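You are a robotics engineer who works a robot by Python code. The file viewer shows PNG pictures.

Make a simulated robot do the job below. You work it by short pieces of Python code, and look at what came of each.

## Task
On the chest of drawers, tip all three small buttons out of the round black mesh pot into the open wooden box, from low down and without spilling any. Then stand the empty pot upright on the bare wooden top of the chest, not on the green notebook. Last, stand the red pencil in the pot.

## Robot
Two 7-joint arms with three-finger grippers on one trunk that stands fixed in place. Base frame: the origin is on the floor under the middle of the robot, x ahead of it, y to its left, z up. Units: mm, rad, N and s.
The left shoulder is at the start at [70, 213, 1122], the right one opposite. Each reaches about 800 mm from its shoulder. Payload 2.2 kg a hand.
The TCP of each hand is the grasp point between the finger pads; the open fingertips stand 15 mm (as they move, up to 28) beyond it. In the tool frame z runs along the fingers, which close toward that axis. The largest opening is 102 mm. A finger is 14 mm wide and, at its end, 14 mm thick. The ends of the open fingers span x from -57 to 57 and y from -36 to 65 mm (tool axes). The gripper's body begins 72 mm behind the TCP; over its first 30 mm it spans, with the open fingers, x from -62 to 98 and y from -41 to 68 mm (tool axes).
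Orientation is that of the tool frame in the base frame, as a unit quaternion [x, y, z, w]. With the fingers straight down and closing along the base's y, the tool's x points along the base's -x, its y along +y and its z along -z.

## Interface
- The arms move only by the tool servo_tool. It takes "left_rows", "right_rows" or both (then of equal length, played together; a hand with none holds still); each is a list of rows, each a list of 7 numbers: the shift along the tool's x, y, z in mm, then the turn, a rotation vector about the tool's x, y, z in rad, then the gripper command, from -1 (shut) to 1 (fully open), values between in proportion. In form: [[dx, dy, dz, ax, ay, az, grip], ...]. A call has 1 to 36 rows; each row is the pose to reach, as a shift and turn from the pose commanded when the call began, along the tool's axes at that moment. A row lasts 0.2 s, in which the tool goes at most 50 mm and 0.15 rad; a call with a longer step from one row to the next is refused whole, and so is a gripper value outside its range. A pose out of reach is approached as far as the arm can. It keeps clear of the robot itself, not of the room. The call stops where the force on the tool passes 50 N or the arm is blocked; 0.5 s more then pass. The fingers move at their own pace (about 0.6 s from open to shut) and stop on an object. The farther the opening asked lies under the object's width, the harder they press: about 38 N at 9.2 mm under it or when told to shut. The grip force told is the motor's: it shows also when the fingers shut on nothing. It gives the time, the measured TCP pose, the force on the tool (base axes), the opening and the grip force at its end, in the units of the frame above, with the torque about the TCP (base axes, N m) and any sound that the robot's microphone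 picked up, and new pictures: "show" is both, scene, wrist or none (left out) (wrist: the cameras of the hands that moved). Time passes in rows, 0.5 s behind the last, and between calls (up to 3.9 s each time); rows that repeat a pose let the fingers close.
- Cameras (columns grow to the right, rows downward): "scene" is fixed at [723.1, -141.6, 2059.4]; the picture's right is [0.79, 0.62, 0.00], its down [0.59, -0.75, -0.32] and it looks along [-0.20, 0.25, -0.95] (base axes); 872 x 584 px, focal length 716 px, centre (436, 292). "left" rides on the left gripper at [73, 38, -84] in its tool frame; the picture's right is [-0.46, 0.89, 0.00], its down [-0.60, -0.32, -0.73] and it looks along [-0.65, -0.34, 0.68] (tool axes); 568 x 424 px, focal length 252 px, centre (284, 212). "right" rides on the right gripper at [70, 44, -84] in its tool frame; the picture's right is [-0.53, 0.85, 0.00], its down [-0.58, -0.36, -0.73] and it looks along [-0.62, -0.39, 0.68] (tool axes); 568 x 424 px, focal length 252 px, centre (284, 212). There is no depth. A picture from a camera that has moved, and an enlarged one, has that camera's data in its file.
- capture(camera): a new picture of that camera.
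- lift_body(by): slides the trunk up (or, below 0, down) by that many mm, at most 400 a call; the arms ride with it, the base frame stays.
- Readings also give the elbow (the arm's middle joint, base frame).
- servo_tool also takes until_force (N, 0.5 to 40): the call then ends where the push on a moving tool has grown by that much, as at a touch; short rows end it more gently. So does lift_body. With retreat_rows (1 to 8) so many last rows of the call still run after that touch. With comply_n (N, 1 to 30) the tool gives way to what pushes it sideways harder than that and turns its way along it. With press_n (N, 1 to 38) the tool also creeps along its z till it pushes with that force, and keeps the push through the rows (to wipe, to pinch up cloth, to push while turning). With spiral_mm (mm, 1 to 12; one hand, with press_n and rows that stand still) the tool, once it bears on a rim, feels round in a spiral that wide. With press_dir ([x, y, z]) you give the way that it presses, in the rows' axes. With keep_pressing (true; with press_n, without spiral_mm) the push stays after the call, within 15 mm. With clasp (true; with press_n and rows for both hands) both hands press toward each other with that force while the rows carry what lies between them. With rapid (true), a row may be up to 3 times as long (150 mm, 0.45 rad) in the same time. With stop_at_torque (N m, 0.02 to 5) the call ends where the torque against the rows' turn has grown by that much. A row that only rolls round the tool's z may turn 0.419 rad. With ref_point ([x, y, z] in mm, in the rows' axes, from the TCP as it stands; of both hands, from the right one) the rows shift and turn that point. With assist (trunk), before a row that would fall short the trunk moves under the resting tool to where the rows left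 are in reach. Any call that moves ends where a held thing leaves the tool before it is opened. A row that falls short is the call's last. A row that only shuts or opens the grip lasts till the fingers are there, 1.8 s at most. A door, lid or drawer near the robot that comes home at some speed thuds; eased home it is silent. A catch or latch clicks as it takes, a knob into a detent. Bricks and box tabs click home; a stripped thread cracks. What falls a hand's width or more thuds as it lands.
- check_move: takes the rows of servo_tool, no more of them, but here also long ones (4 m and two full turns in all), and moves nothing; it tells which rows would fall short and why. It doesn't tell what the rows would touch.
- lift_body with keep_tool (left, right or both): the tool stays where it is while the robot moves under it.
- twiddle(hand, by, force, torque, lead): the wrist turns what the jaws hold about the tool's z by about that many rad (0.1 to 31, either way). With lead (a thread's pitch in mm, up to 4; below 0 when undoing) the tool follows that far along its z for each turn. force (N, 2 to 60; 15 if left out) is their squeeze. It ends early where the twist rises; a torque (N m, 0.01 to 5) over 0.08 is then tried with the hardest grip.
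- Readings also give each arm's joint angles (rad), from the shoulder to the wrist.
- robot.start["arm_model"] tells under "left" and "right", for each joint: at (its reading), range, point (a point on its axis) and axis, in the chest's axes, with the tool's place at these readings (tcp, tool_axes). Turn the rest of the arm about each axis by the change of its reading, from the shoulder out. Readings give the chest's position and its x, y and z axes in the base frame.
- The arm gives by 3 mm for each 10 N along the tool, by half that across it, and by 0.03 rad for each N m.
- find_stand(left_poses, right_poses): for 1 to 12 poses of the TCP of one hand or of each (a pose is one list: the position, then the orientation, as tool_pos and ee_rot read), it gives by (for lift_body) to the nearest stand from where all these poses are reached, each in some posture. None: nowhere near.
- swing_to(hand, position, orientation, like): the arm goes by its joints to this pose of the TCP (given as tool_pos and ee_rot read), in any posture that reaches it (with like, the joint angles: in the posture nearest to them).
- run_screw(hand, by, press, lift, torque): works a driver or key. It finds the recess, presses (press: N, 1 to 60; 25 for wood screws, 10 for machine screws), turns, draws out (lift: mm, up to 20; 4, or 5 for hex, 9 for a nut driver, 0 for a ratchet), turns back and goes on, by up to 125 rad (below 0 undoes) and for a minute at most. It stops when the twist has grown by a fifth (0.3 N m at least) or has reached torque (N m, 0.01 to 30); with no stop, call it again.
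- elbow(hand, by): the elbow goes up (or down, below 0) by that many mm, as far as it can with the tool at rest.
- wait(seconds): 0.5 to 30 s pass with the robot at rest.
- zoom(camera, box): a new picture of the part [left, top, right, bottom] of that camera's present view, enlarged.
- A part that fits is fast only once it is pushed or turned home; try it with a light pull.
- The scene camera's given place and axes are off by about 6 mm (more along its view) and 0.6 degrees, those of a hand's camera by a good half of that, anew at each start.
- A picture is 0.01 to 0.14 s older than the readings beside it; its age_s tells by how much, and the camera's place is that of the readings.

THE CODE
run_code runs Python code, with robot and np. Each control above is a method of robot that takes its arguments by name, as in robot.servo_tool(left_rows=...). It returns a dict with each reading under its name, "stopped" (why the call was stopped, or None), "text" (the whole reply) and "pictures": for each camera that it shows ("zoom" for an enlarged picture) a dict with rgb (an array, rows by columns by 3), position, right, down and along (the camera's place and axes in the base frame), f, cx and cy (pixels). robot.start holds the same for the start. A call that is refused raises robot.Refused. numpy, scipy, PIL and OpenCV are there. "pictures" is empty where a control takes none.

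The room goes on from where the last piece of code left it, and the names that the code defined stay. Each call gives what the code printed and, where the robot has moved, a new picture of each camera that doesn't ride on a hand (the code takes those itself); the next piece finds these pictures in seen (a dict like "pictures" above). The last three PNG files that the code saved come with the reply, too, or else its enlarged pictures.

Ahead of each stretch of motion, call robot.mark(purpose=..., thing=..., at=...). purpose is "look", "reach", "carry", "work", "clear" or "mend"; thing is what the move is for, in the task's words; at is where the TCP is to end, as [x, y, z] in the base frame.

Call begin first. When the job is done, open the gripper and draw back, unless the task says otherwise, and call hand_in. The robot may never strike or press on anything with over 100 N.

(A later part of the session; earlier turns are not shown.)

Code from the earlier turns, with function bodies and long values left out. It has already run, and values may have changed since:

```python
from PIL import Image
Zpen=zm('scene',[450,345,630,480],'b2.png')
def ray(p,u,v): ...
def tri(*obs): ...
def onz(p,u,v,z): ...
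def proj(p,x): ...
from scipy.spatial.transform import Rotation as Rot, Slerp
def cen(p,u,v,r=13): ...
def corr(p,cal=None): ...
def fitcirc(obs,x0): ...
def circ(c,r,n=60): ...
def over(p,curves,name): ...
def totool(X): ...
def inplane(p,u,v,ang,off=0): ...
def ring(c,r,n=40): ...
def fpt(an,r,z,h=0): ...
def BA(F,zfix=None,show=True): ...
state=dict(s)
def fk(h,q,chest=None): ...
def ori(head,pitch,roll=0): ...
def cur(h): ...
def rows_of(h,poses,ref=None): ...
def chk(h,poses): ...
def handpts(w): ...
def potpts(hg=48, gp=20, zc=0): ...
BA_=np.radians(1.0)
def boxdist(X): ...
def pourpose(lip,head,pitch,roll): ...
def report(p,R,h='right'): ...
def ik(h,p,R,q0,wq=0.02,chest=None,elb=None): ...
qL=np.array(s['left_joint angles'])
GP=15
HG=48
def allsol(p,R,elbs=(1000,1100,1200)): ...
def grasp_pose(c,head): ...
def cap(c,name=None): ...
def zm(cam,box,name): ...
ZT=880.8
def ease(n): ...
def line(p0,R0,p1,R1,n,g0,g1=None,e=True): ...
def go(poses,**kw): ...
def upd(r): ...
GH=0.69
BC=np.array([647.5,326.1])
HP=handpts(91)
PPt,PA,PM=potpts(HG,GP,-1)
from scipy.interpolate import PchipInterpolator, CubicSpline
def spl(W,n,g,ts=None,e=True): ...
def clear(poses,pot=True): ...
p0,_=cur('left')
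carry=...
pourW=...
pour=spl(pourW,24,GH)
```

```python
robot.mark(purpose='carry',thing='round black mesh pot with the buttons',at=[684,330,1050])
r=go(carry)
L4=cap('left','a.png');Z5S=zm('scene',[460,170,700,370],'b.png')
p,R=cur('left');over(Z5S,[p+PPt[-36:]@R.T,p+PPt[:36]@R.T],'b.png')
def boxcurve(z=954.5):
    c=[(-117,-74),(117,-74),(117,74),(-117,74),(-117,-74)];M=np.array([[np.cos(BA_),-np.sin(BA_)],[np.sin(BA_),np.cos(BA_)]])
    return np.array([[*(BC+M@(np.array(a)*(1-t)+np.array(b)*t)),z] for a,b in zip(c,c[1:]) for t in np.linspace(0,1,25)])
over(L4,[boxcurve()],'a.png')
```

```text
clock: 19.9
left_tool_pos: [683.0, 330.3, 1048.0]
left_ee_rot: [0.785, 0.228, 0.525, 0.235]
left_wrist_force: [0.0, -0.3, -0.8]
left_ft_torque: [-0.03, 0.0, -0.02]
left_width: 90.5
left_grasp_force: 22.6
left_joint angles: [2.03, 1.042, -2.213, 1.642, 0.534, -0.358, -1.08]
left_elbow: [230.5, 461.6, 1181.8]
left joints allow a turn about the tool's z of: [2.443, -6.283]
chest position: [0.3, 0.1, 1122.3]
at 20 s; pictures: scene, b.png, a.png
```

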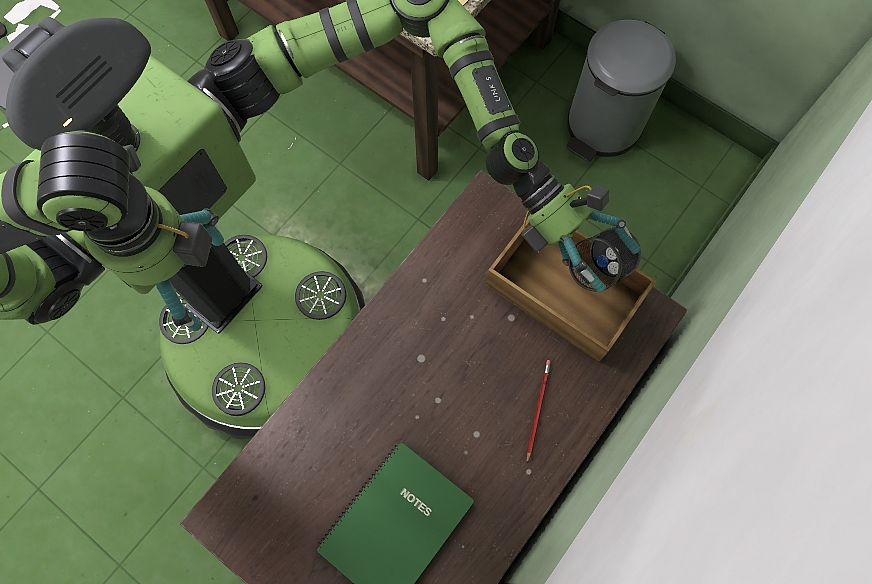

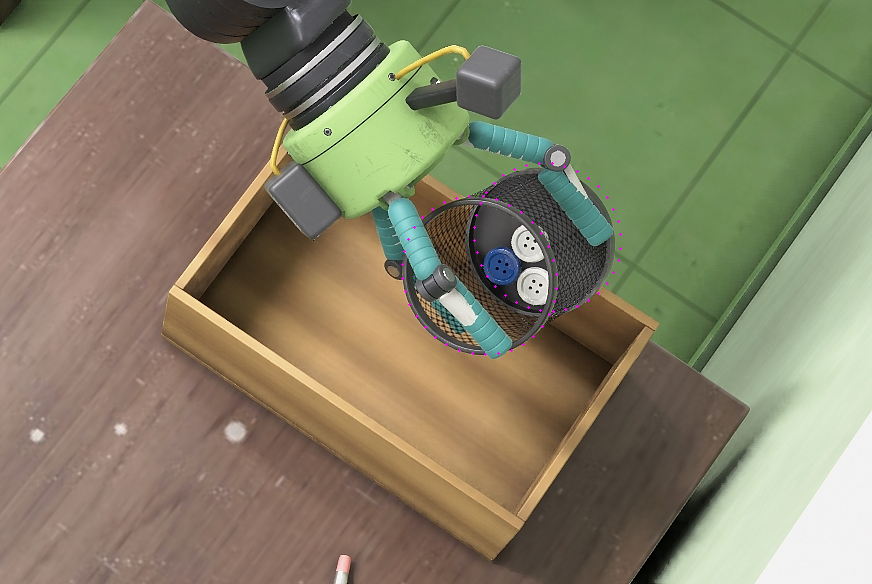

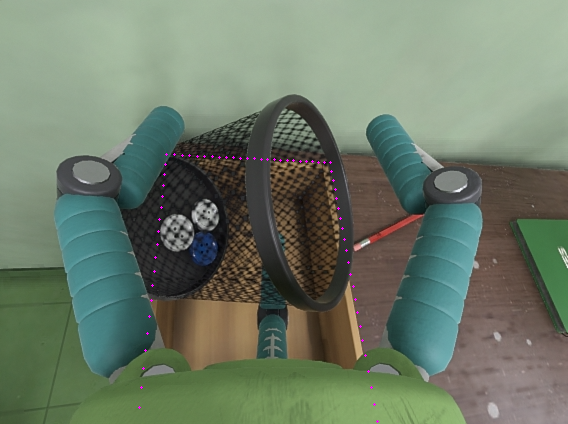

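```python
robot.mark(purpose='work',thing='tip the three buttons from the pot into the open wooden box',at=[690,314,975])
p0,_=cur('left');pourW[0][:3]=list(p0)
pour=spl(pourW,26,GH)
r=go(pour,until_force=6)
L5=cap('left','a.png');Z6S=zm('scene',[460,170,700,370],'b.png')
```

```text
clock: 26.4
left_tool_pos: [689.3, 314.2, 974.3]
left_ee_rot: [0.672, -0.469, 0.511, -0.261]
left_wrist_force: [-0.1, 0.5, -1.1]
left_ft_torque: [-0.02, 0.03, 0.0]
left_width: 90.5
left_grasp_force: 22.5
left_joint angles: [1.895, 0.951, -2.293, 1.599, 0.003, -0.377, -2.307]
left_elbow: [261.5, 445.6, 1165.0]
left joints allow a turn about the tool's z of: [1.047, -6.283]
chest position: [0.3, -0.1, 1122.5]
at 27 s; pictures: scene, a.png, b.png
```

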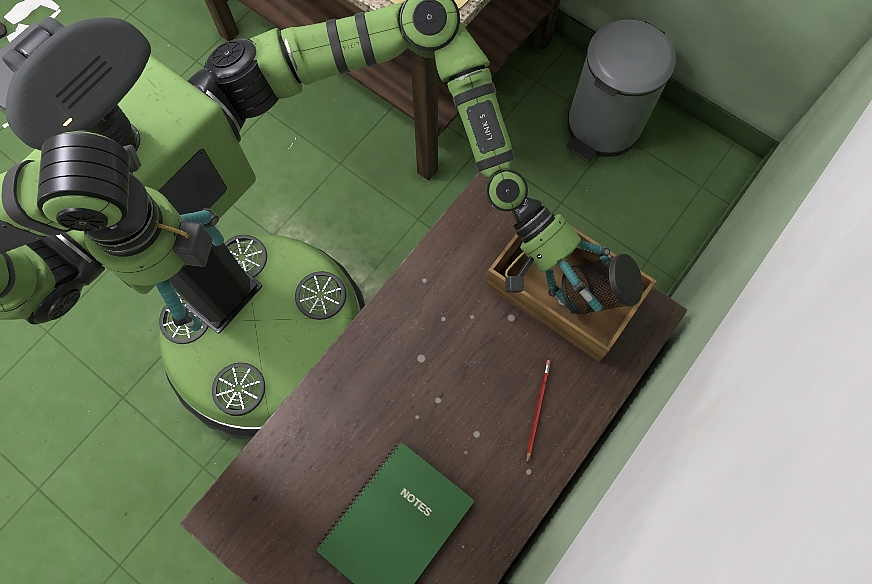

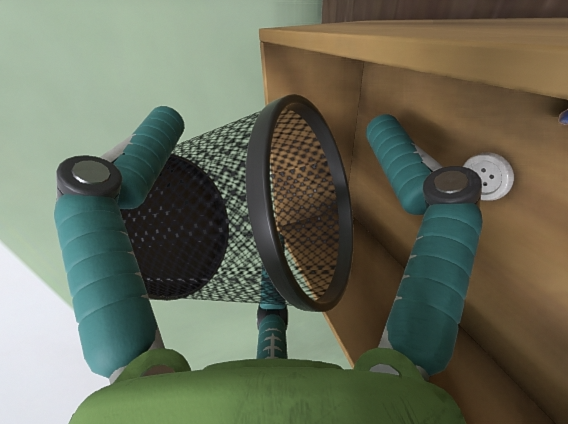

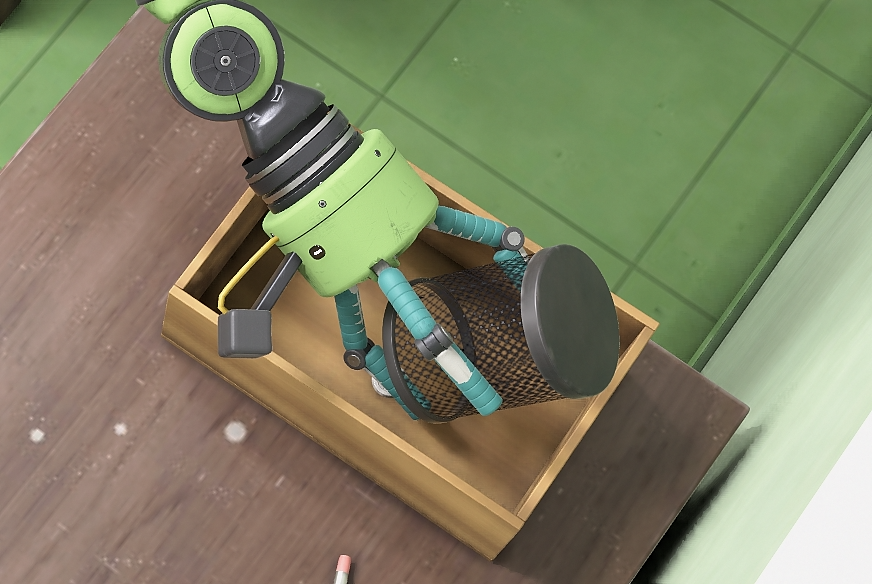

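```python
a=zm('left',[110,80,400,330],'a.png');b=zm('left',[400,60,568,260],'b.png');c=cap('right','c.png')
print(onz(corr(L5),487,177,888),onz(corr(L5),566,117,888))
```

```text
[655.9 310.1 888. ] [643.2 280.4 888. ]
at 29 s; pictures: a.png, b.png, c.png
```

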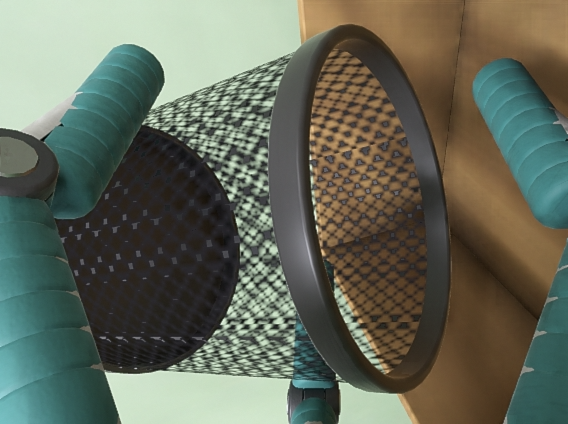

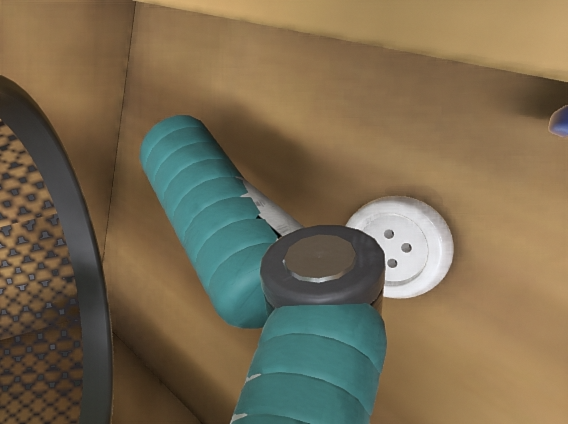

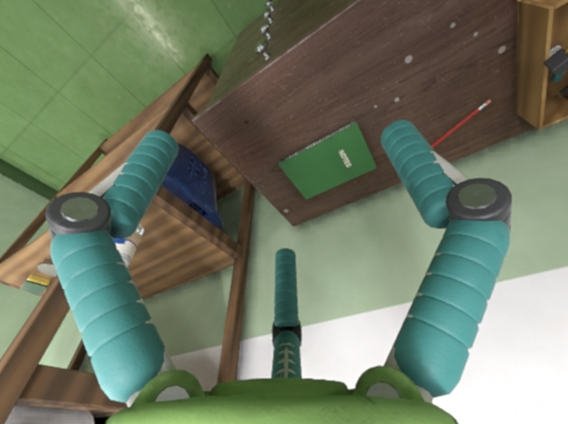

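```python
sh=np.array([70,213.3,0])+state['chest position']
for q4 in (0.035,0.1,0.2,0.3,0.4,0.5,0.6):
    q=qL.copy();q[3]=q4;print(q4,np.linalg.norm(fk('left',q)[2][5]-sh).round(1))
E=onz(corr(Zpen),474,66,ZT+3.7);TIP=onz(corr(Zpen),381,511,ZT+3.7);U=(TIP-E)/np.linalg.norm(TIP-E);PH=np.degrees(np.arctan2(U[1],U[0]));print(E,TIP,PH,np.linalg.norm(TIP-E))
def pen_pose(sg,th,de,zt=27.5,w=11):
    R=ori(PH+de,90-th);r=w/2+7
    c=E+U*sg;c[2]=ZT+5*np.sin(np.radians(th))+2
    return c-R@[0,-r/2,zt-2],R
HPs=handpts(36)
for sg in (30,40,50):
  for th in (22,26,30,35):
    out=[]
    for de in (0,8,14,20):
        p,R=pen_pose(sg,th,de)
        out.append((de,round(np.linalg.norm(p-213.5*R[:,2]-sh)),round((boxdist(p+HPs[:,:3]@R.T)-HPs[:,3]).min())))
    print(sg,th,out)
```

```text
0.035 580.9
0.1 582.1
0.2 582.8
0.3 582.1
0.4 579.8
0.5 576.2
0.6 571.1
[697.6 204.6 884.5] [767.4  43.7 884.5] -66.54832653315377 175.38771336670078
30 22 [(0, 607, 13), (8, 597, 15), (14, 589, 16), (20, 582, 18)]
30 26 [(0, 603, 6), (8, 590, 8), (14, 581, 10), (20, 573, 12)]
30 30 [(0, 598, -1), (8, 584, 2), (14, 573, 4), (20, 563, 6)]
30 35 [(0, 594, -7), (8, 577, -5), (14, 564, -4), (20, 553, 0)]
40 22 [(0, 611, 20), (8, 600, 22), (14, 593, 24), (20, 586, 26)]
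40 26 [(0, 606, 14), (8, 593, 15), (14, 584, 17), (20, 576, 20)]
40 30 [(0, 601, 7), (8, 587, 9), (14, 576, 11), (20, 567, 15)]
40 35 [(0, 597, -1), (8, 580, 2), (14, 567, 5), (20, 556, 8)]
50 22 [(0, 614, 28), (8, 604, 30), (14, 597, 32), (20, 590, 34)]
50 26 [(0, 609, 22), (8, 597, 24), (14, 588, 26), (20, 580, 29)]
50 30 [(0, 604, 15), (8, 590, 18), (14, 580, 20), (20, 570, 23)]
50 35 [(0, 600, 8), (8, 582, 11), (14, 570, 13), (20, 559, 16)]
at 29 s; pictures: none, as the robot has not moved
```

```python
SPOT=np.array([530,90,ZT]);pp,Rp=grasp_pose(SPOT,-50);print(pp)
p0,_=cur('left')
back=spl([[*p0,-8,20,152],[688,316,984,-8,20,140],[685,320,1003,-8,20,118],[672,318,1038,-10,20,92],[655,300,1062,-14,19,72]],13,GH)
nxt=spl([[655,300,1062,-14,19,72],[600,205,1066,-30,16,28],[548,105,1030,-47,15,2],[pp[0],pp[1],pp[2]+35,-50,15,0],[pp[0],pp[1],pp[2]+6,-50,15,0]],18,GH)
clear(back+nxt)
rr=chk('left',back+nxt)
if 'every row' in rr['text']:
    robot.mark(purpose='carry',thing='empty pot to the bare wooden top of the chest',at=pp.round(1).tolist())
    r=go(back)
    L6=cap('left','a.png');Z7S=zm('scene',[460,170,700,370],'b.png')
```

```text
[535.68373384  83.22638978 954.07258147]
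hand [21. 19. 15. 13. 15. 26. 35. 43. 52. 61. 71. 72. 70. 66. 60. 54. 50. 50. 55. 61. 71. 85. 91. 87. 84. 85. 89. 90. 82. 74. 69.] 
pot [ 15.  18.  23.  29.  35.  35.  38.  40.  42.  45.  50.  55.  58.  60.  64.  66.  56.  41.  30.  29.  34.  41.  46.  53.  67.  84.  99. 113. 119. 119. 119.] 
step 24.37279853757304 0.14941173068967528
every row is in reach
clock: 34.3
left_tool_pos: [654.1, 299.6, 1063.5]
left_ee_rot: [0.815, 0.029, 0.556, 0.161]
left_wrist_force: [0.4, 0.3, -0.8]
left_ft_torque: [-0.01, 0.02, 0.02]
left_width: 90.5
left_grasp_force: 22.9
left_joint angles: [1.998, 1.136, -2.082, 1.77, 0.707, -0.37, -1.731]
left_elbow: [213.0, 478.1, 1170.0]
left joints allow a turn about the tool's z of: [1.92, -6.283]
chest position: [0.2, 0.1, 1122.5]
at 35 s; pictures: scene, a.png, b.png
```

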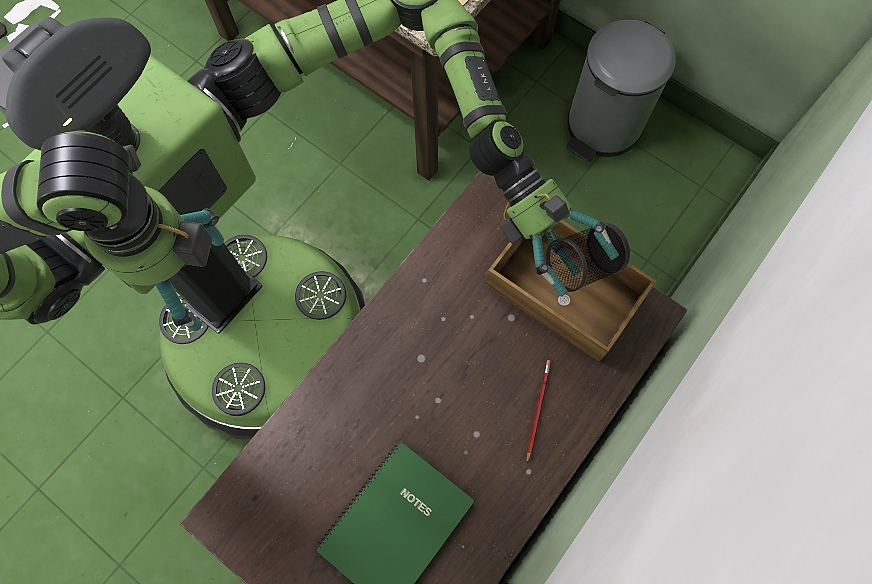

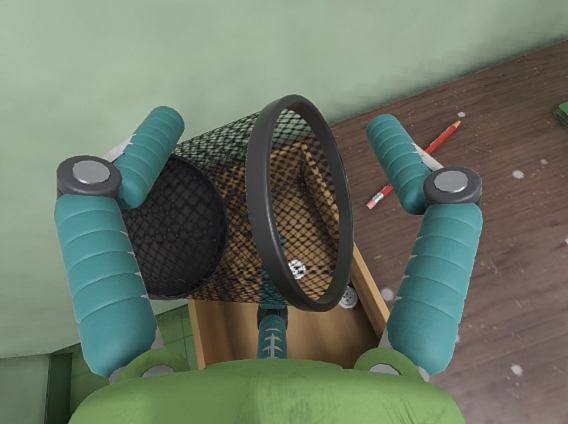

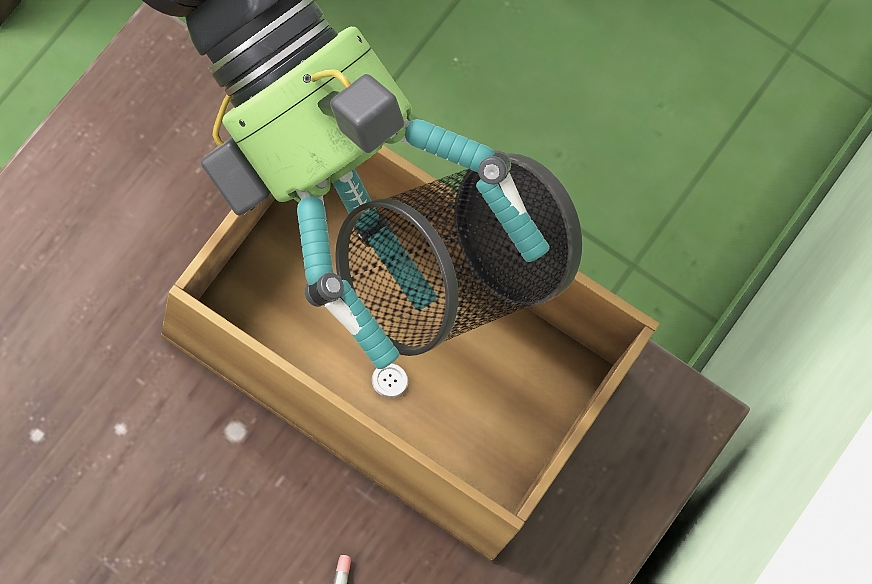

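```python
a=zm('left',[270,240,390,330],'c.png')
Z7L=zm('left',[340,100,500,220],'d.png')
p0,_=cur('left')
nxt=spl([[*p0,-14,19,72],[600,205,1066,-30,16,28],[548,105,1030,-47,15,2],[pp[0],pp[1],pp[2]+35,-50,15,0],[pp[0],pp[1],pp[2]+6,-50,15,0]],19,GH)
r=go(nxt)
p0,R0=cur('left')
r=go(line(p0,R0,pp-[0,0,4],Rp,10,GH,e=False),until_force=2.5)
L7=cap('left','a.png')
Image.fromarray(a['rgb']).save('c.png')
```

```text
clock: 41.5
left_tool_pos: [537.5, 84.9, 956.9]
left_ee_rot: [0.746, 0.269, 0.21, 0.571]
left_wrist_force: [0.4, -0.4, -1.2]
left_ft_torque: [-0.03, 0.02, 0.0]
left_width: 90.5
left_grasp_force: 22.4
left_joint angles: [1.185, 1.047, -1.487, 2.039, 0.51, -0.18, -0.775]
left_elbow: [234.1, 457.6, 1055.4]
left joints allow a turn about the tool's z of: [4.189, -5.236]
chest position: [0.2, -0.1, 1122.5]
clock: 43.9
left_tool_pos: [534.1, 81.6, 953.3]
left_ee_rot: [0.746, 0.271, 0.208, 0.572]
left_wrist_force: [-0.1, 1.3, 2.0]
left_ft_torque: [0.1, -0.05, 0.02]
left_width: 90.5
left_grasp_force: 22.4
left_joint angles: [1.155, 1.038, -1.466, 2.04, 0.492, -0.187, -0.768]
left_elbow: [233.7, 459.8, 1055.2]
left joints allow a turn about the tool's z of: [4.189, -5.236]
chest position: [-0.6, 0.5, 1122.4]
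at 44 s; pictures: scene, d.png, a.png, c.png
```

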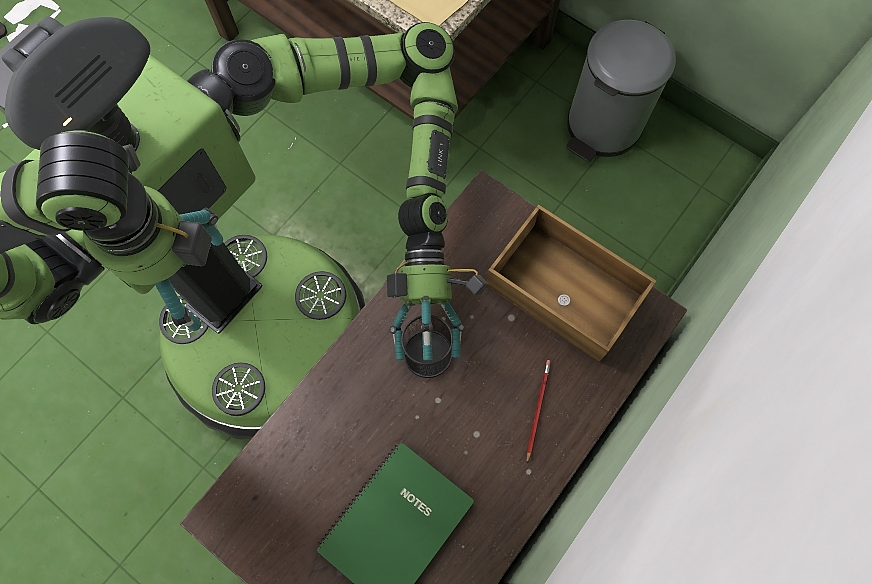

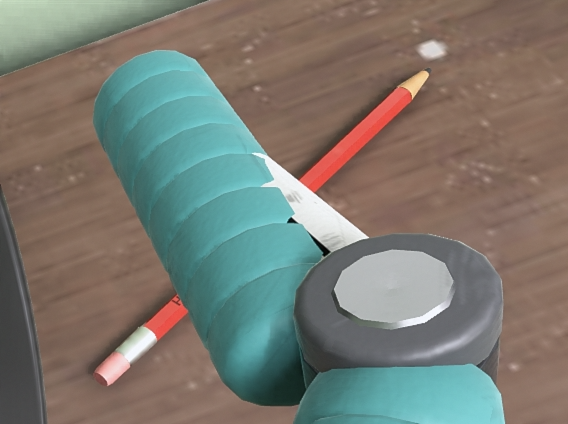

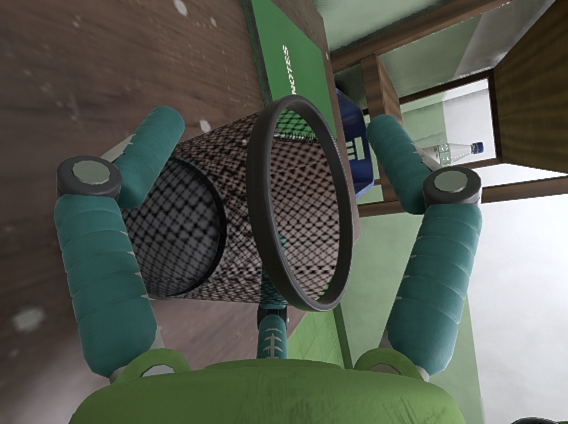

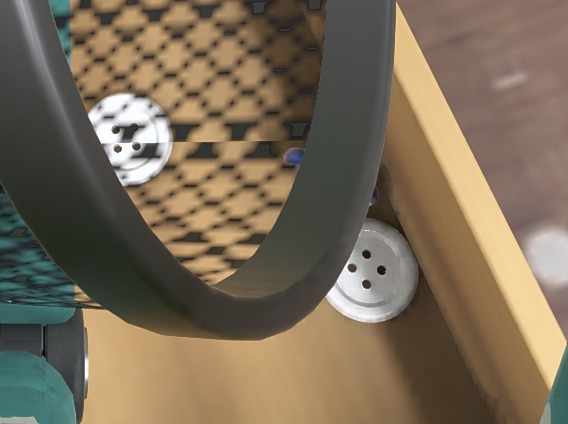

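```python
print(r['stopped'])
print(onz(corr(Z7L),100,379,ZT+3.7),onz(corr(Z7L),431,68,ZT+3.7))
p0,R0=cur('left');POT2=p0+R0@PM;print('mouth',POT2)
def pen_pose(sg,th,de,rho,zt=27.4,w=11):
    R=Rot.from_rotvec(U*np.radians(rho)).as_matrix()@ori(PH+de,90-th);r=w/2+7
    c=E+U*sg;c[2]=ZT+5*np.sin(np.radians(th))+2+10.7*abs(R[2,0])
    return c-R@[0,-r/2,zt-2],R
def hpr(R):
    z=R[:,2];h=np.degrees(np.arctan2(z[1],z[0]));p=np.degrees(np.arcsin(-z[2]))
    return [h,p,np.degrees(Rot.from_matrix(ori(h,p).T@R).as_rotvec()[2])]
def approach(pk,Rk,n=22):
    z0=R0[:,2];hk=hpr(Rk);pre2=pk+[-7,0,45]
    return spl([[*p0,*hpr(R0),1],[*(p0-42*z0),-50,15,0,1],[*(p0-55*z0+[0,0,50]),-50,17,0,1],[530,135,1068,-51,27,0,.85],[625,170,1045,-50,48,0,0],[*(pre2+[-6,0,25]),hk[0],hk[1]-1,hk[2],-.5],[*pre2,*hk,-.5]],n,None)
for args in [(42,30,14,0),(42,30,14,2),(42,30,14,4),(42,32,14,2),(42,32,18,2),(42,32,18,4)]:
    pk,Rk=pen_pose(*args)
    HPs=handpts(25)
    print(args,pk.round(1),np.round(hpr(Rk),1),round(np.linalg.norm(pk-213.5*Rk[:,2]-sh)),round((boxdist(pk+HPs[:,:3]@Rk.T)-HPs[:,3]).min()))
    chk('left',approach(pk,Rk)+[(pk,Rk,-.5)])
```

```text
None
[697.9 206.  884.5] [766.9  46.5 884.5]
mouth [529.04712773  87.6211185  979.77336322]
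(42, 30, 14, 0) [709.9 171.9 910.4] [-52.5  60.    0. ] 577 13
every row is in reach
(42, 30, 14, 2) [709.1 171.5 910.7] [-49.2  59.5   3.8] 570 14
every row is in reach
(42, 30, 14, 4) [708.3 171.2 911. ] [-46.1  58.8   7.5] 563 15
every row is in reach
(42, 32, 14, 2) [708.6 172.2 910.6] [-49.5  57.5   3.6] 566 11
every row is in reach
(42, 32, 18, 2) [708.1 171.8 910.6] [-45.6  57.3   3.5] 560 14
every row is in reach
(42, 32, 18, 4) [707.3 171.5 910.8] [-42.7  56.6   6.9] 553 15
every row is in reach
at 46 s; pictures: scene
```

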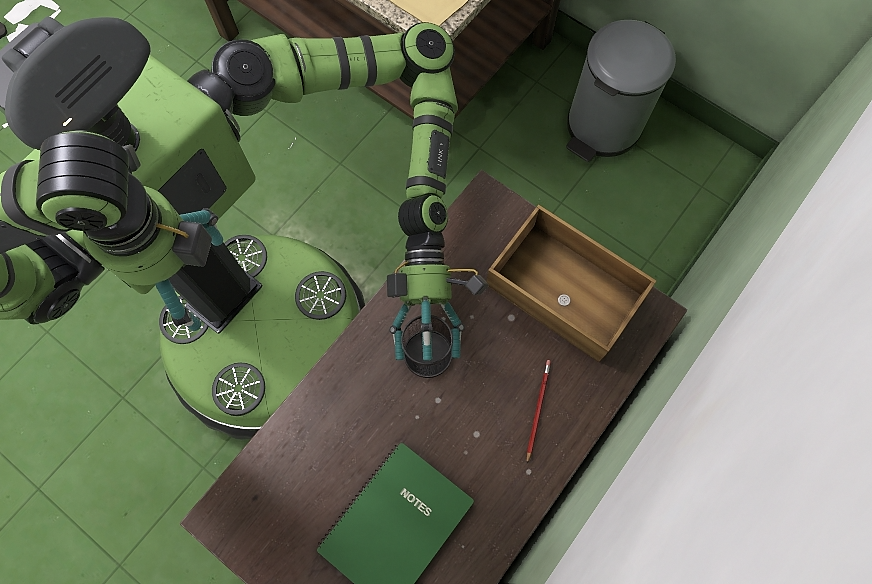

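```python
r=upd(robot.wait(seconds=0.5))
pk,Rk=pen_pose(42,30,14,2)
def potdist(X,c=POT2):
    q=np.stack([np.abs(np.hypot(X[:,0]-c[0],X[:,1]-c[1])-38.5)-np.where(X[:,2]>ZT+85,2.5,0.7),np.abs(X[:,2]-ZT-50)-50],1)
    return np.linalg.norm(np.maximum(q,0),axis=1)+np.minimum(q.max(1),0)
def clear2(poses):
    A=[];B=[]
    for p,R,g in poses:
        H=handpts(50*(g+1));X=p+H[:,:3]@R.T;A.append((boxdist(X)-H[:,3]).min());B.append((potdist(X)-H[:,3]).min())
    pp_=[cur('left')+(0,)]+poses
    print('box',np.round(A),'\npot',np.round(B),'\nstep',max(np.linalg.norm(x[0]-y[0]) for x,y in zip(pp_,pp_[1:])),max(Rot.from_matrix(x[1].T@y[1]).magnitude() for x,y in zip(pp_,pp_[1:])))
ap=approach(pk,Rk);clear2(ap)
def ins_pose(Rnow,dt,tipt,head,lean,tipw):
    h=np.radians(head);l=np.radians(lean);d=np.array([np.cos(h)*np.sin(l),np.sin(h)*np.sin(l),-np.cos(l)])
    a=Rnow@dt;ax=np.cross(a,d);R=Rot.from_rotvec(ax/np.linalg.norm(ax)*np.arccos(a@d)).as_matrix()@Rnow
    return np.array(tipw)-R@tipt,R,d
dt=Rk.T@U;tipt=Rk.T@(TIP-pk)
pi_,Ri,d=ins_pose(Rk,dt,tipt,-66,28,[POT2[0]+7,POT2[1]-16,ZT+5]);print(pi_,hpr(Ri))
chk('left',ap+[(pk,Rk,-.5),(pk+[-10,0,60],Rk,-1),(pi_-110*d,Ri,-1),(pi_,Ri,-1)]);
```

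```text
clock: 49.0
left_tool_pos: [533.9, 81.6, 953.2]
left_ee_rot: [0.746, 0.27, 0.209, 0.572]
left_wrist_force: [1.0, 0.2, 2.1]
left_mean force: [0.52, 0.22, 2.18]
left_ft_torque: [0.08, -0.08, -0.01]
left_width: 90.5
left_grasp_force: 22.4
left_joint angles: [1.154, 1.04, -1.464, 2.04, 0.489, -0.187, -0.768]
left_elbow: [232.6, 457.8, 1050.4]
chest position: [-0.5, 0.4, 1122.3]
box [ 60.  56.  57.  56.  56.  65.  77.  93. 102. 102. 101.  96.  90.  85.  82.  77.  72.  64.  56.  49.  44.  41.] 
pot [  3.   6.  11.  15.  16.  21.  30.  44.  51.  51.  48.  46.  51.  60.  72.  86.  96. 103. 108. 106. 101.  98.] 
step 23.54114777172045 0.07617857142334944
[ 516.08446587  109.60024246 1022.11394488] [np.float64(97.64869032715157), np.float64(56.33472857008582), np.float64(155.24548359022927)]
every row is in reach
at 49 s; pictures: scene
```

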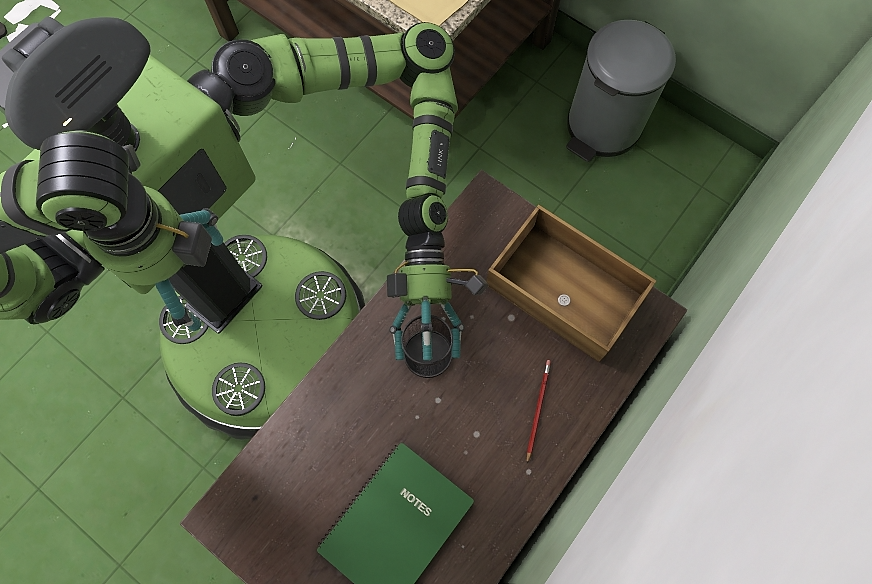

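```python
p0,R0=cur('left');z0=R0[:,2];pc=p0-55*z0+[0,0,45]
robot.mark(purpose='clear',thing='empty pot',at=pc.round(1).tolist())
ret=[(p0,R0,1),(p0,R0,1)]+spl([[*p0,*hpr(R0),1],[*(p0-42*z0),-50,15,0,1],[*pc,-50,17,0,1]],7,None)
r=go(ret)
if r['stopped'] is None:
    robot.mark(purpose='reach',thing='red pencil',at=pk.round(1).tolist())
    p1,R1_=cur('left');hk=hpr(Rk);pre2=pk+[-3,0,32]
    ap=spl([[*p1,*hpr(R1_),1],[525,135,1066,-51,27,0,.85],[625,170,1040,-50,48,1,0],[*(pre2+[-7,0,28]),hk[0],hk[1]-1,hk[2],-.5],[*pre2,*hk,-.5]],17,None)
    clear2(ap)
    r=go(ap)
L8=cap('left','a.png');Z8S=zm('scene',[380,260,620,480],'b.png');Z8R=zm('right',[420,50,560,155],'c.png')
```

```text
clock: 51.9
left_tool_pos: [501.7, 122.7, 1012.5]
left_ee_rot: [0.755, 0.277, 0.202, 0.559]
left_wrist_force: [-0.1, 0.1, -0.6]
left_ft_torque: [-0.03, -0.02, -0.01]
left_width: 100.1
left_grasp_force: 0.0
left_joint angles: [1.641, 1.243, -1.827, 2.215, 0.833, -0.169, -0.901]
left_elbow: [195.6, 488.0, 1122.5]
left joints allow a turn about the tool's z of: [4.189, -4.538]
chest position: [-0.2, 0.5, 1122.3]
box [ 64.  72.  84.  96. 101. 100.  99.  93.  86.  81.  76.  71.  61.  52.  45.  40.  36.] 
pot [ 19.  24.  35.  46.  49.  48.  44.  42.  49.  61.  76.  91. 100. 106. 102.  98.  95.] 
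step 24.828414505079653 0.07735661143406178
clock: 55.7
left_tool_pos: [705.8, 172.9, 939.6]
left_ee_rot: [0.915, 0.305, 0.099, 0.246]
left_wrist_force: [1.2, 0.2, 0.2]
left_ft_torque: [0.0, -0.01, -0.03]
left_width: 22.9
left_grasp_force: 0.1
left_joint angles: [1.686, 0.377, -1.932, 0.668, 2.236, -1.037, -2.358]
left_elbow: [360.0, 300.1, 1145.8]
left joints allow a turn about the tool's z of: [0.698, -5.411]
chest position: [0.1, 0.8, 1123.7]
at 56 s; pictures: scene, a.png, b.png, c.png
```

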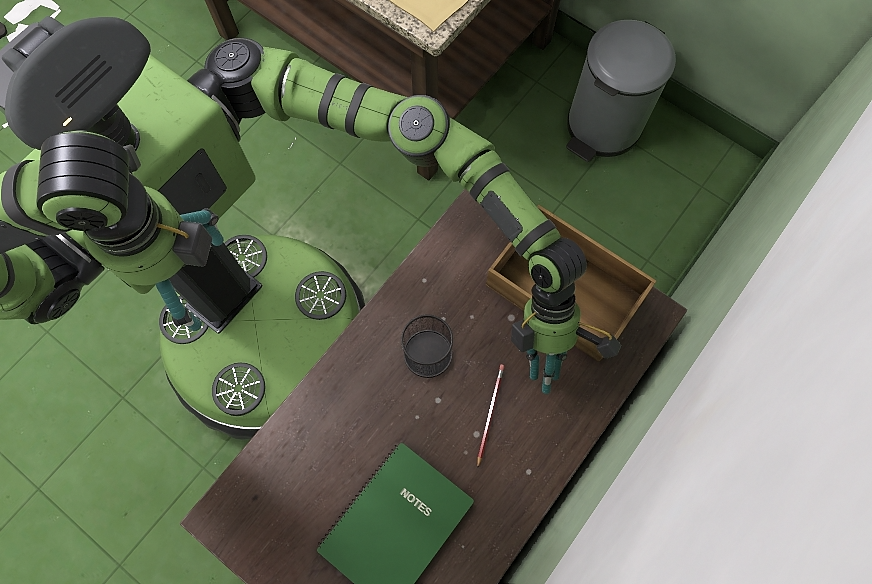

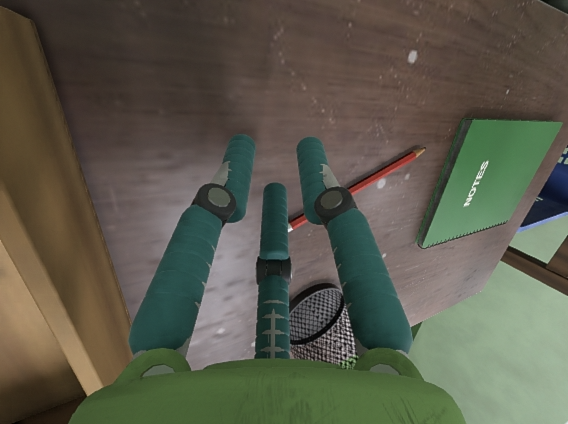

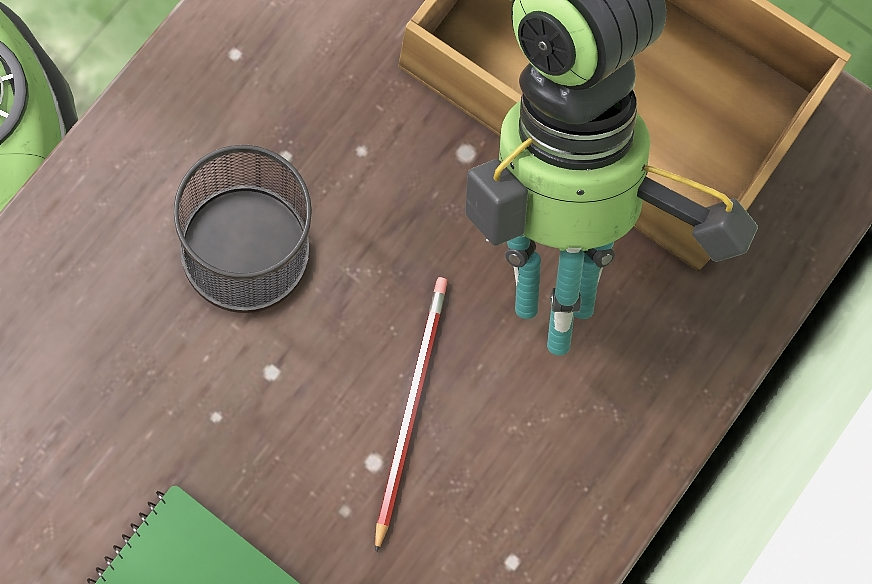

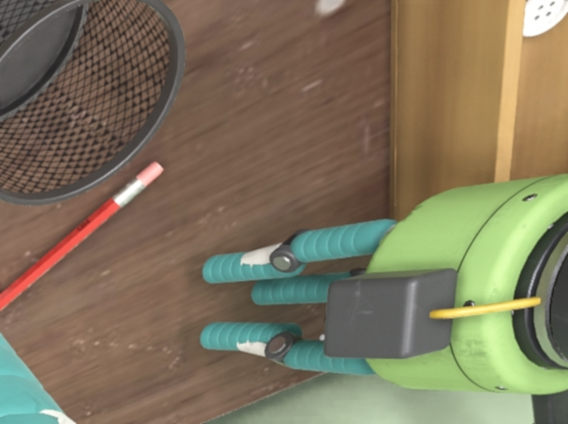

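```python
print(r['stopped'],[k for k in r if 'sound' in k])
print(onz(corr(Z8S),442,278,ZT+3.7),onz(corr(Z8S),377,551,ZT+3.7))
print(tri((corr(Z8S),442,278),(corr(Z8R),161,166)),tri((corr(Z8S),377,551),(corr(L8),427,148)))
r=robot.wait(seconds=1.0)
Z9S=zm('scene',[380,260,620,480],'b.png');Z9L=zm('left',[260,120,440,255],'a.png');Z9P=zm('scene',[420,350,570,480],'c.png')
```

```text
None []
[640.  150.2 884.5] [708.5 -10.7 884.5]
(array([640.1, 149.8, 886.4]), [0.1, 0.1]) (array([708. , -10.6, 883.6]), [0.5, 0.5])
at 57 s; pictures: scene, b.png, a.png, c.png
```

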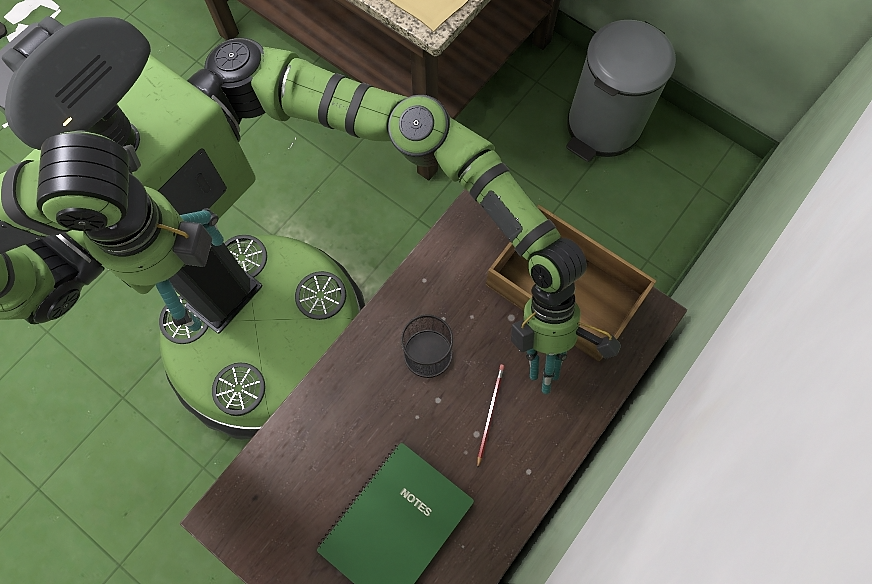

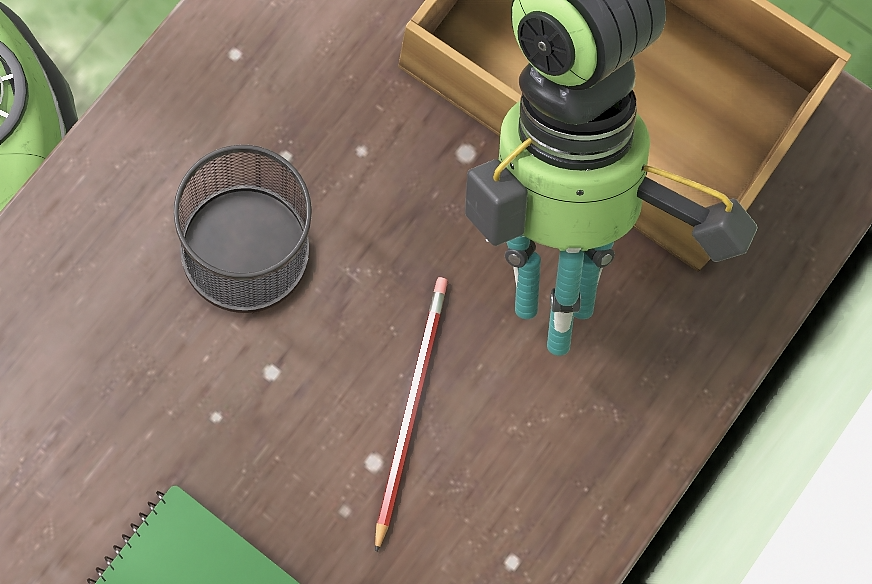

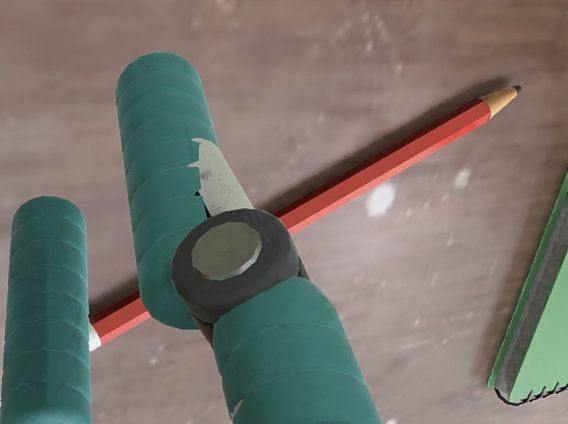

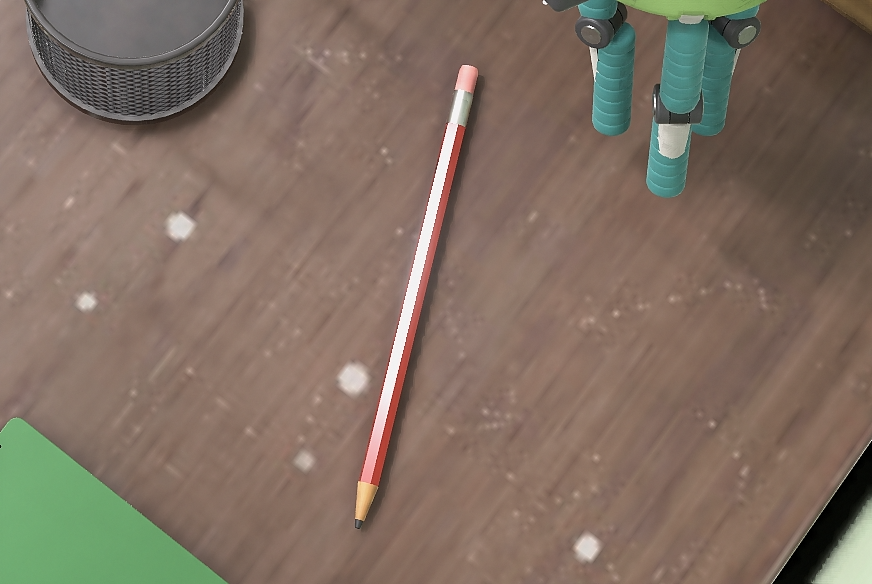

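```python
upd(r)
E=onz(corr(Z9P),469,66,ZT+3.7);TIP=onz(corr(Z9P),357,529,ZT+3.7);U=(TIP-E)/np.linalg.norm(TIP-E);PH=np.degrees(np.arctan2(U[1],U[0]));print(E,TIP,PH)
print([onz(corr(Z9L),*uv,ZT+3.7) for uv in [(100,331),(290,217),(485,108),(521,88)]],[np.cross(U,onz(corr(Z9L),*uv,ZT+3.7)-E)[2].round(1) for uv in [(100,331),(290,217),(485,108),(521,88)]])
pk,Rk=pen_pose(42,28,0,0);print(pk,np.linalg.norm(pk-213.5*Rk[:,2]-sh))
p1,R1_=cur('left');hk=hpr(Rk)
ap=spl([[*p1,*hpr(R1_),-.5],[*(pk+[8,7,27]),hk[0]+2,hk[1],hk[2],-.5],[*(pk+[0,0,13]),*hk,-.5]],9,None)
clear2(ap+[(pk,Rk,-.5)])
rr=chk('left',ap+[(pk,Rk,-.5)])
if 'every row' in rr['text']:
    robot.mark(purpose='reach',thing='red pencil',at=pk.round(1).tolist())
    r=go(ap)
    Z10L=zm('left',[180,90,400,255],'a.png');Z10S=zm('scene',[420,330,590,480],'b.png');Z10R=zm('right',[420,70,530,152],'c.png')
```

```text
clock: 56.9
left_tool_pos: [706.3, 172.7, 940.2]
left_ee_rot: [0.914, 0.305, 0.1, 0.246]
left_wrist_force: [-1.0, 0.0, -0.6]
left_mean force: [0.11, -0.12, -0.19]
left_ft_torque: [0.01, -0.01, 0.01]
left_width: 22.9
left_grasp_force: 0.0
left_joint angles: [1.686, 0.377, -1.932, 0.67, 2.236, -1.033, -2.354]
left_elbow: [360.0, 300.1, 1145.8]
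chest position: [-0.0, 0.7, 1123.7]
[640.1 150.3 884.5] [708.2 -11.3 884.5] -67.14891238672081
[array([649.9, 128.2, 884.5]), array([675.2,  72.2, 884.5]), array([702.3,   5.9, 884.5]), array([707.8,  -7.5, 884.5])] [np.float64(0.4), np.float64(2.0), np.float64(1.2), np.float64(1.1)]
[653.92242145 117.49965777 910.50842394] 545.214646758513
box [36. 40. 45. 51. 57. 62. 66. 66. 65. 60.] 
pot [91. 85. 77. 69. 61. 53. 47. 38. 32. 25.] 
step 13.0 0.040284674715665034
every row is in reach
clock: 59.3
left_tool_pos: [653.3, 116.6, 924.1]
left_ee_rot: [0.951, 0.193, 0.05, 0.235]
left_wrist_force: [-0.2, -0.7, -0.2]
left_ft_torque: [-0.01, -0.02, 0.01]
left_width: 22.9
left_grasp_force: 0.0
left_joint angles: [1.717, 0.41, -1.955, 0.937, 2.229, -1.037, -2.395]
left_elbow: [356.9, 311.1, 1154.0]
left joints allow a turn about the tool's z of: [0.698, -5.585]
chest position: [-0.1, 0.6, 1123.6]
at 59 s; pictures: scene, a.png, b.png, c.png
```

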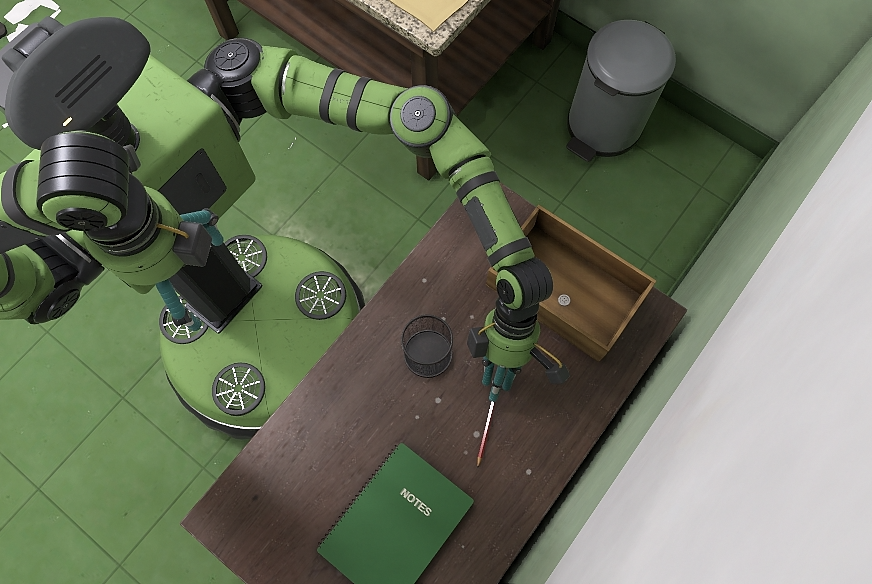

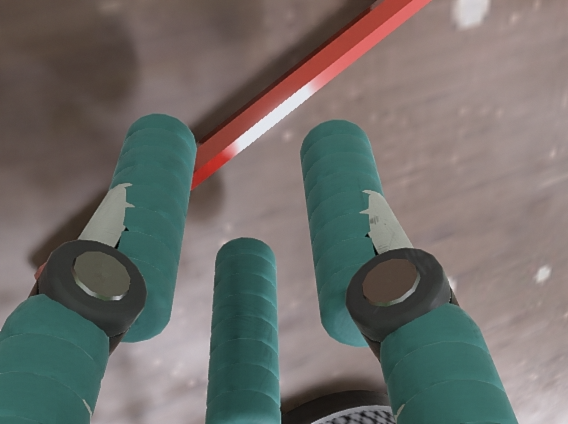

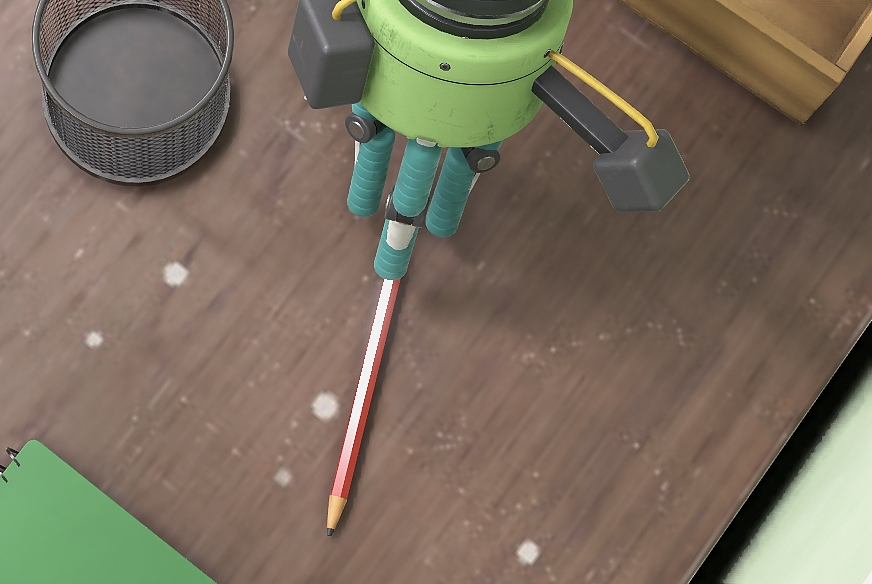

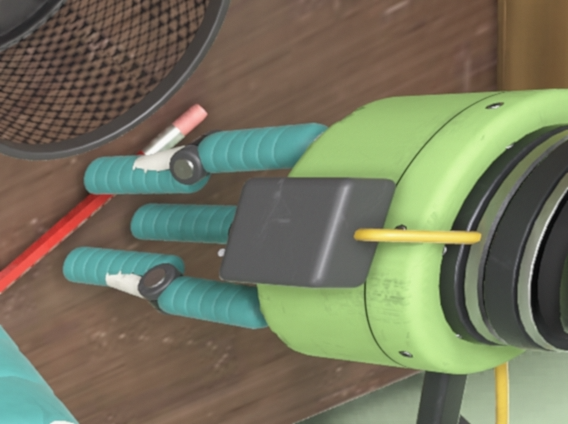

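```python
p1,R1_=cur('left')
print([(R1_.T@(onz(corr(Z10L),*uv,ZT+3.7)-p1)).round(1) for uv in [(205,160),(300,87),(400,5)]])
zs=[921,917.5,915,914,913.3,912.6,911.9,911.2,910.5,909.8,909.1,908.5]
r=go([(np.array([pk[0],pk[1],z]),Rk,-.5) for z in zs],until_force=3)
print(r['stopped'])
Z11L=zm('left',[180,90,400,255],'a.png');Z11R=zm('right',[420,70,530,152],'c.png')
```

```text
[array([  0.1, -10.6,  39.2]), array([-0.4, 13.5, 51.9]), array([ 0.1, 39.7, 65.7])]
clock: 62.2
left_tool_pos: [652.4, 117.4, 911.9]
left_ee_rot: [0.951, 0.191, 0.045, 0.238]
left_wrist_force: [-0.2, 0.2, 0.5]
left_ft_torque: [0.0, -0.03, -0.01]
left_width: 22.9
left_grasp_force: 0.0
left_joint angles: [1.682, 0.405, -1.936, 0.911, 2.224, -1.04, -2.421]
left_elbow: [358.1, 308.1, 1145.7]
left joints allow a turn about the tool's z of: [0.524, -5.585]
chest position: [-0.0, 0.7, 1123.5]
stopped in row 12 (left hand): the force on the tool changed by as much as was asked; the commanded pose now lies on the row's line, as far along as the tool got
stopped in row 12 (left hand): the force on the tool changed by as much as was asked; the commanded pose now lies on the row's line, as far along as the tool got
at 62 s; pictures: scene, a.png, c.png
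```

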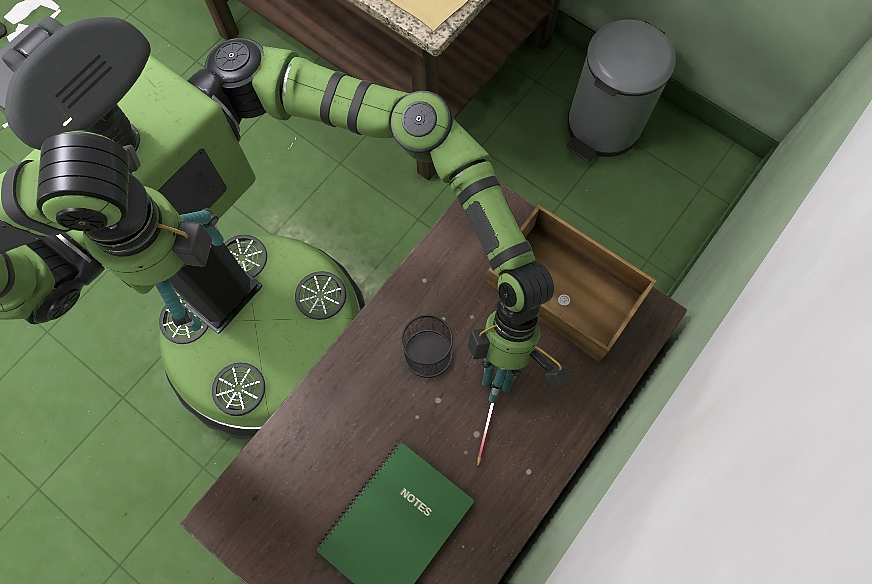

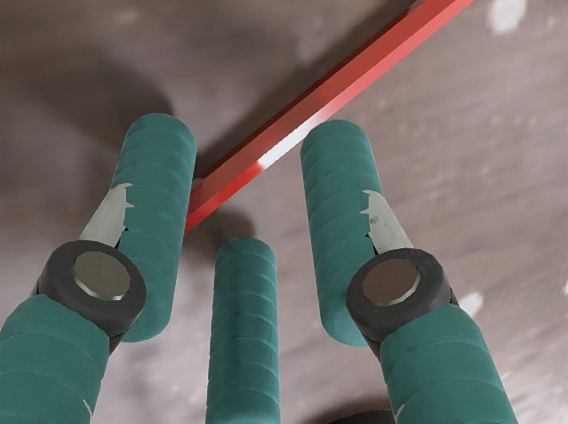

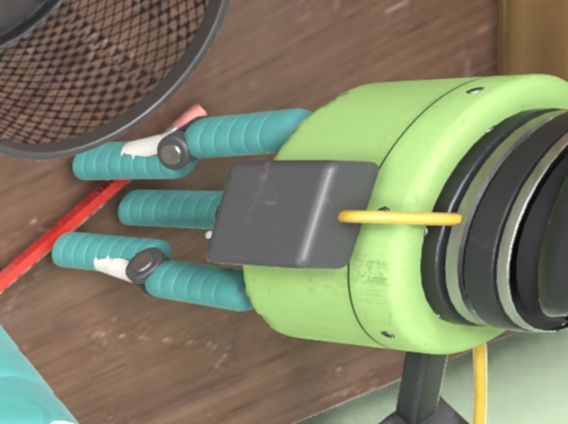

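```python
p1,R1_=cur('left');GPn=-0.88
r=go([(p1+[0,0,dz],R1_,g) for dz,g in [(-1,-.6),(-1.8,-.68),(-2.1,-.68),(-2.1,GPn),(-2.1,GPn)]])
Z12L=zm('left',[180,90,400,255],'a.png');Z12R=zm('right',[420,70,530,152],'c.png');L12=cap('left','b.png')
```

```text
clock: 63.6
left_tool_pos: [653.1, 116.2, 910.1]
left_ee_rot: [0.951, 0.191, 0.045, 0.238]
left_wrist_force: [0.7, -0.3, 1.4]
left_mean force: [-0.05, 0.06, 1.0]
left_ft_torque: [0.01, 0.03, 0.0]
left_width: 7.6
left_grasp_force: 10.8
left_joint angles: [1.676, 0.4, -1.932, 0.901, 2.222, -1.038, -2.426]
left_elbow: [357.2, 306.4, 1145.8]
left joints allow a turn about the tool's z of: [0.524, -5.585]
chest position: [-0.2, 0.7, 1123.6]
at 64 s; pictures: scene, a.png, c.png, b.png
```

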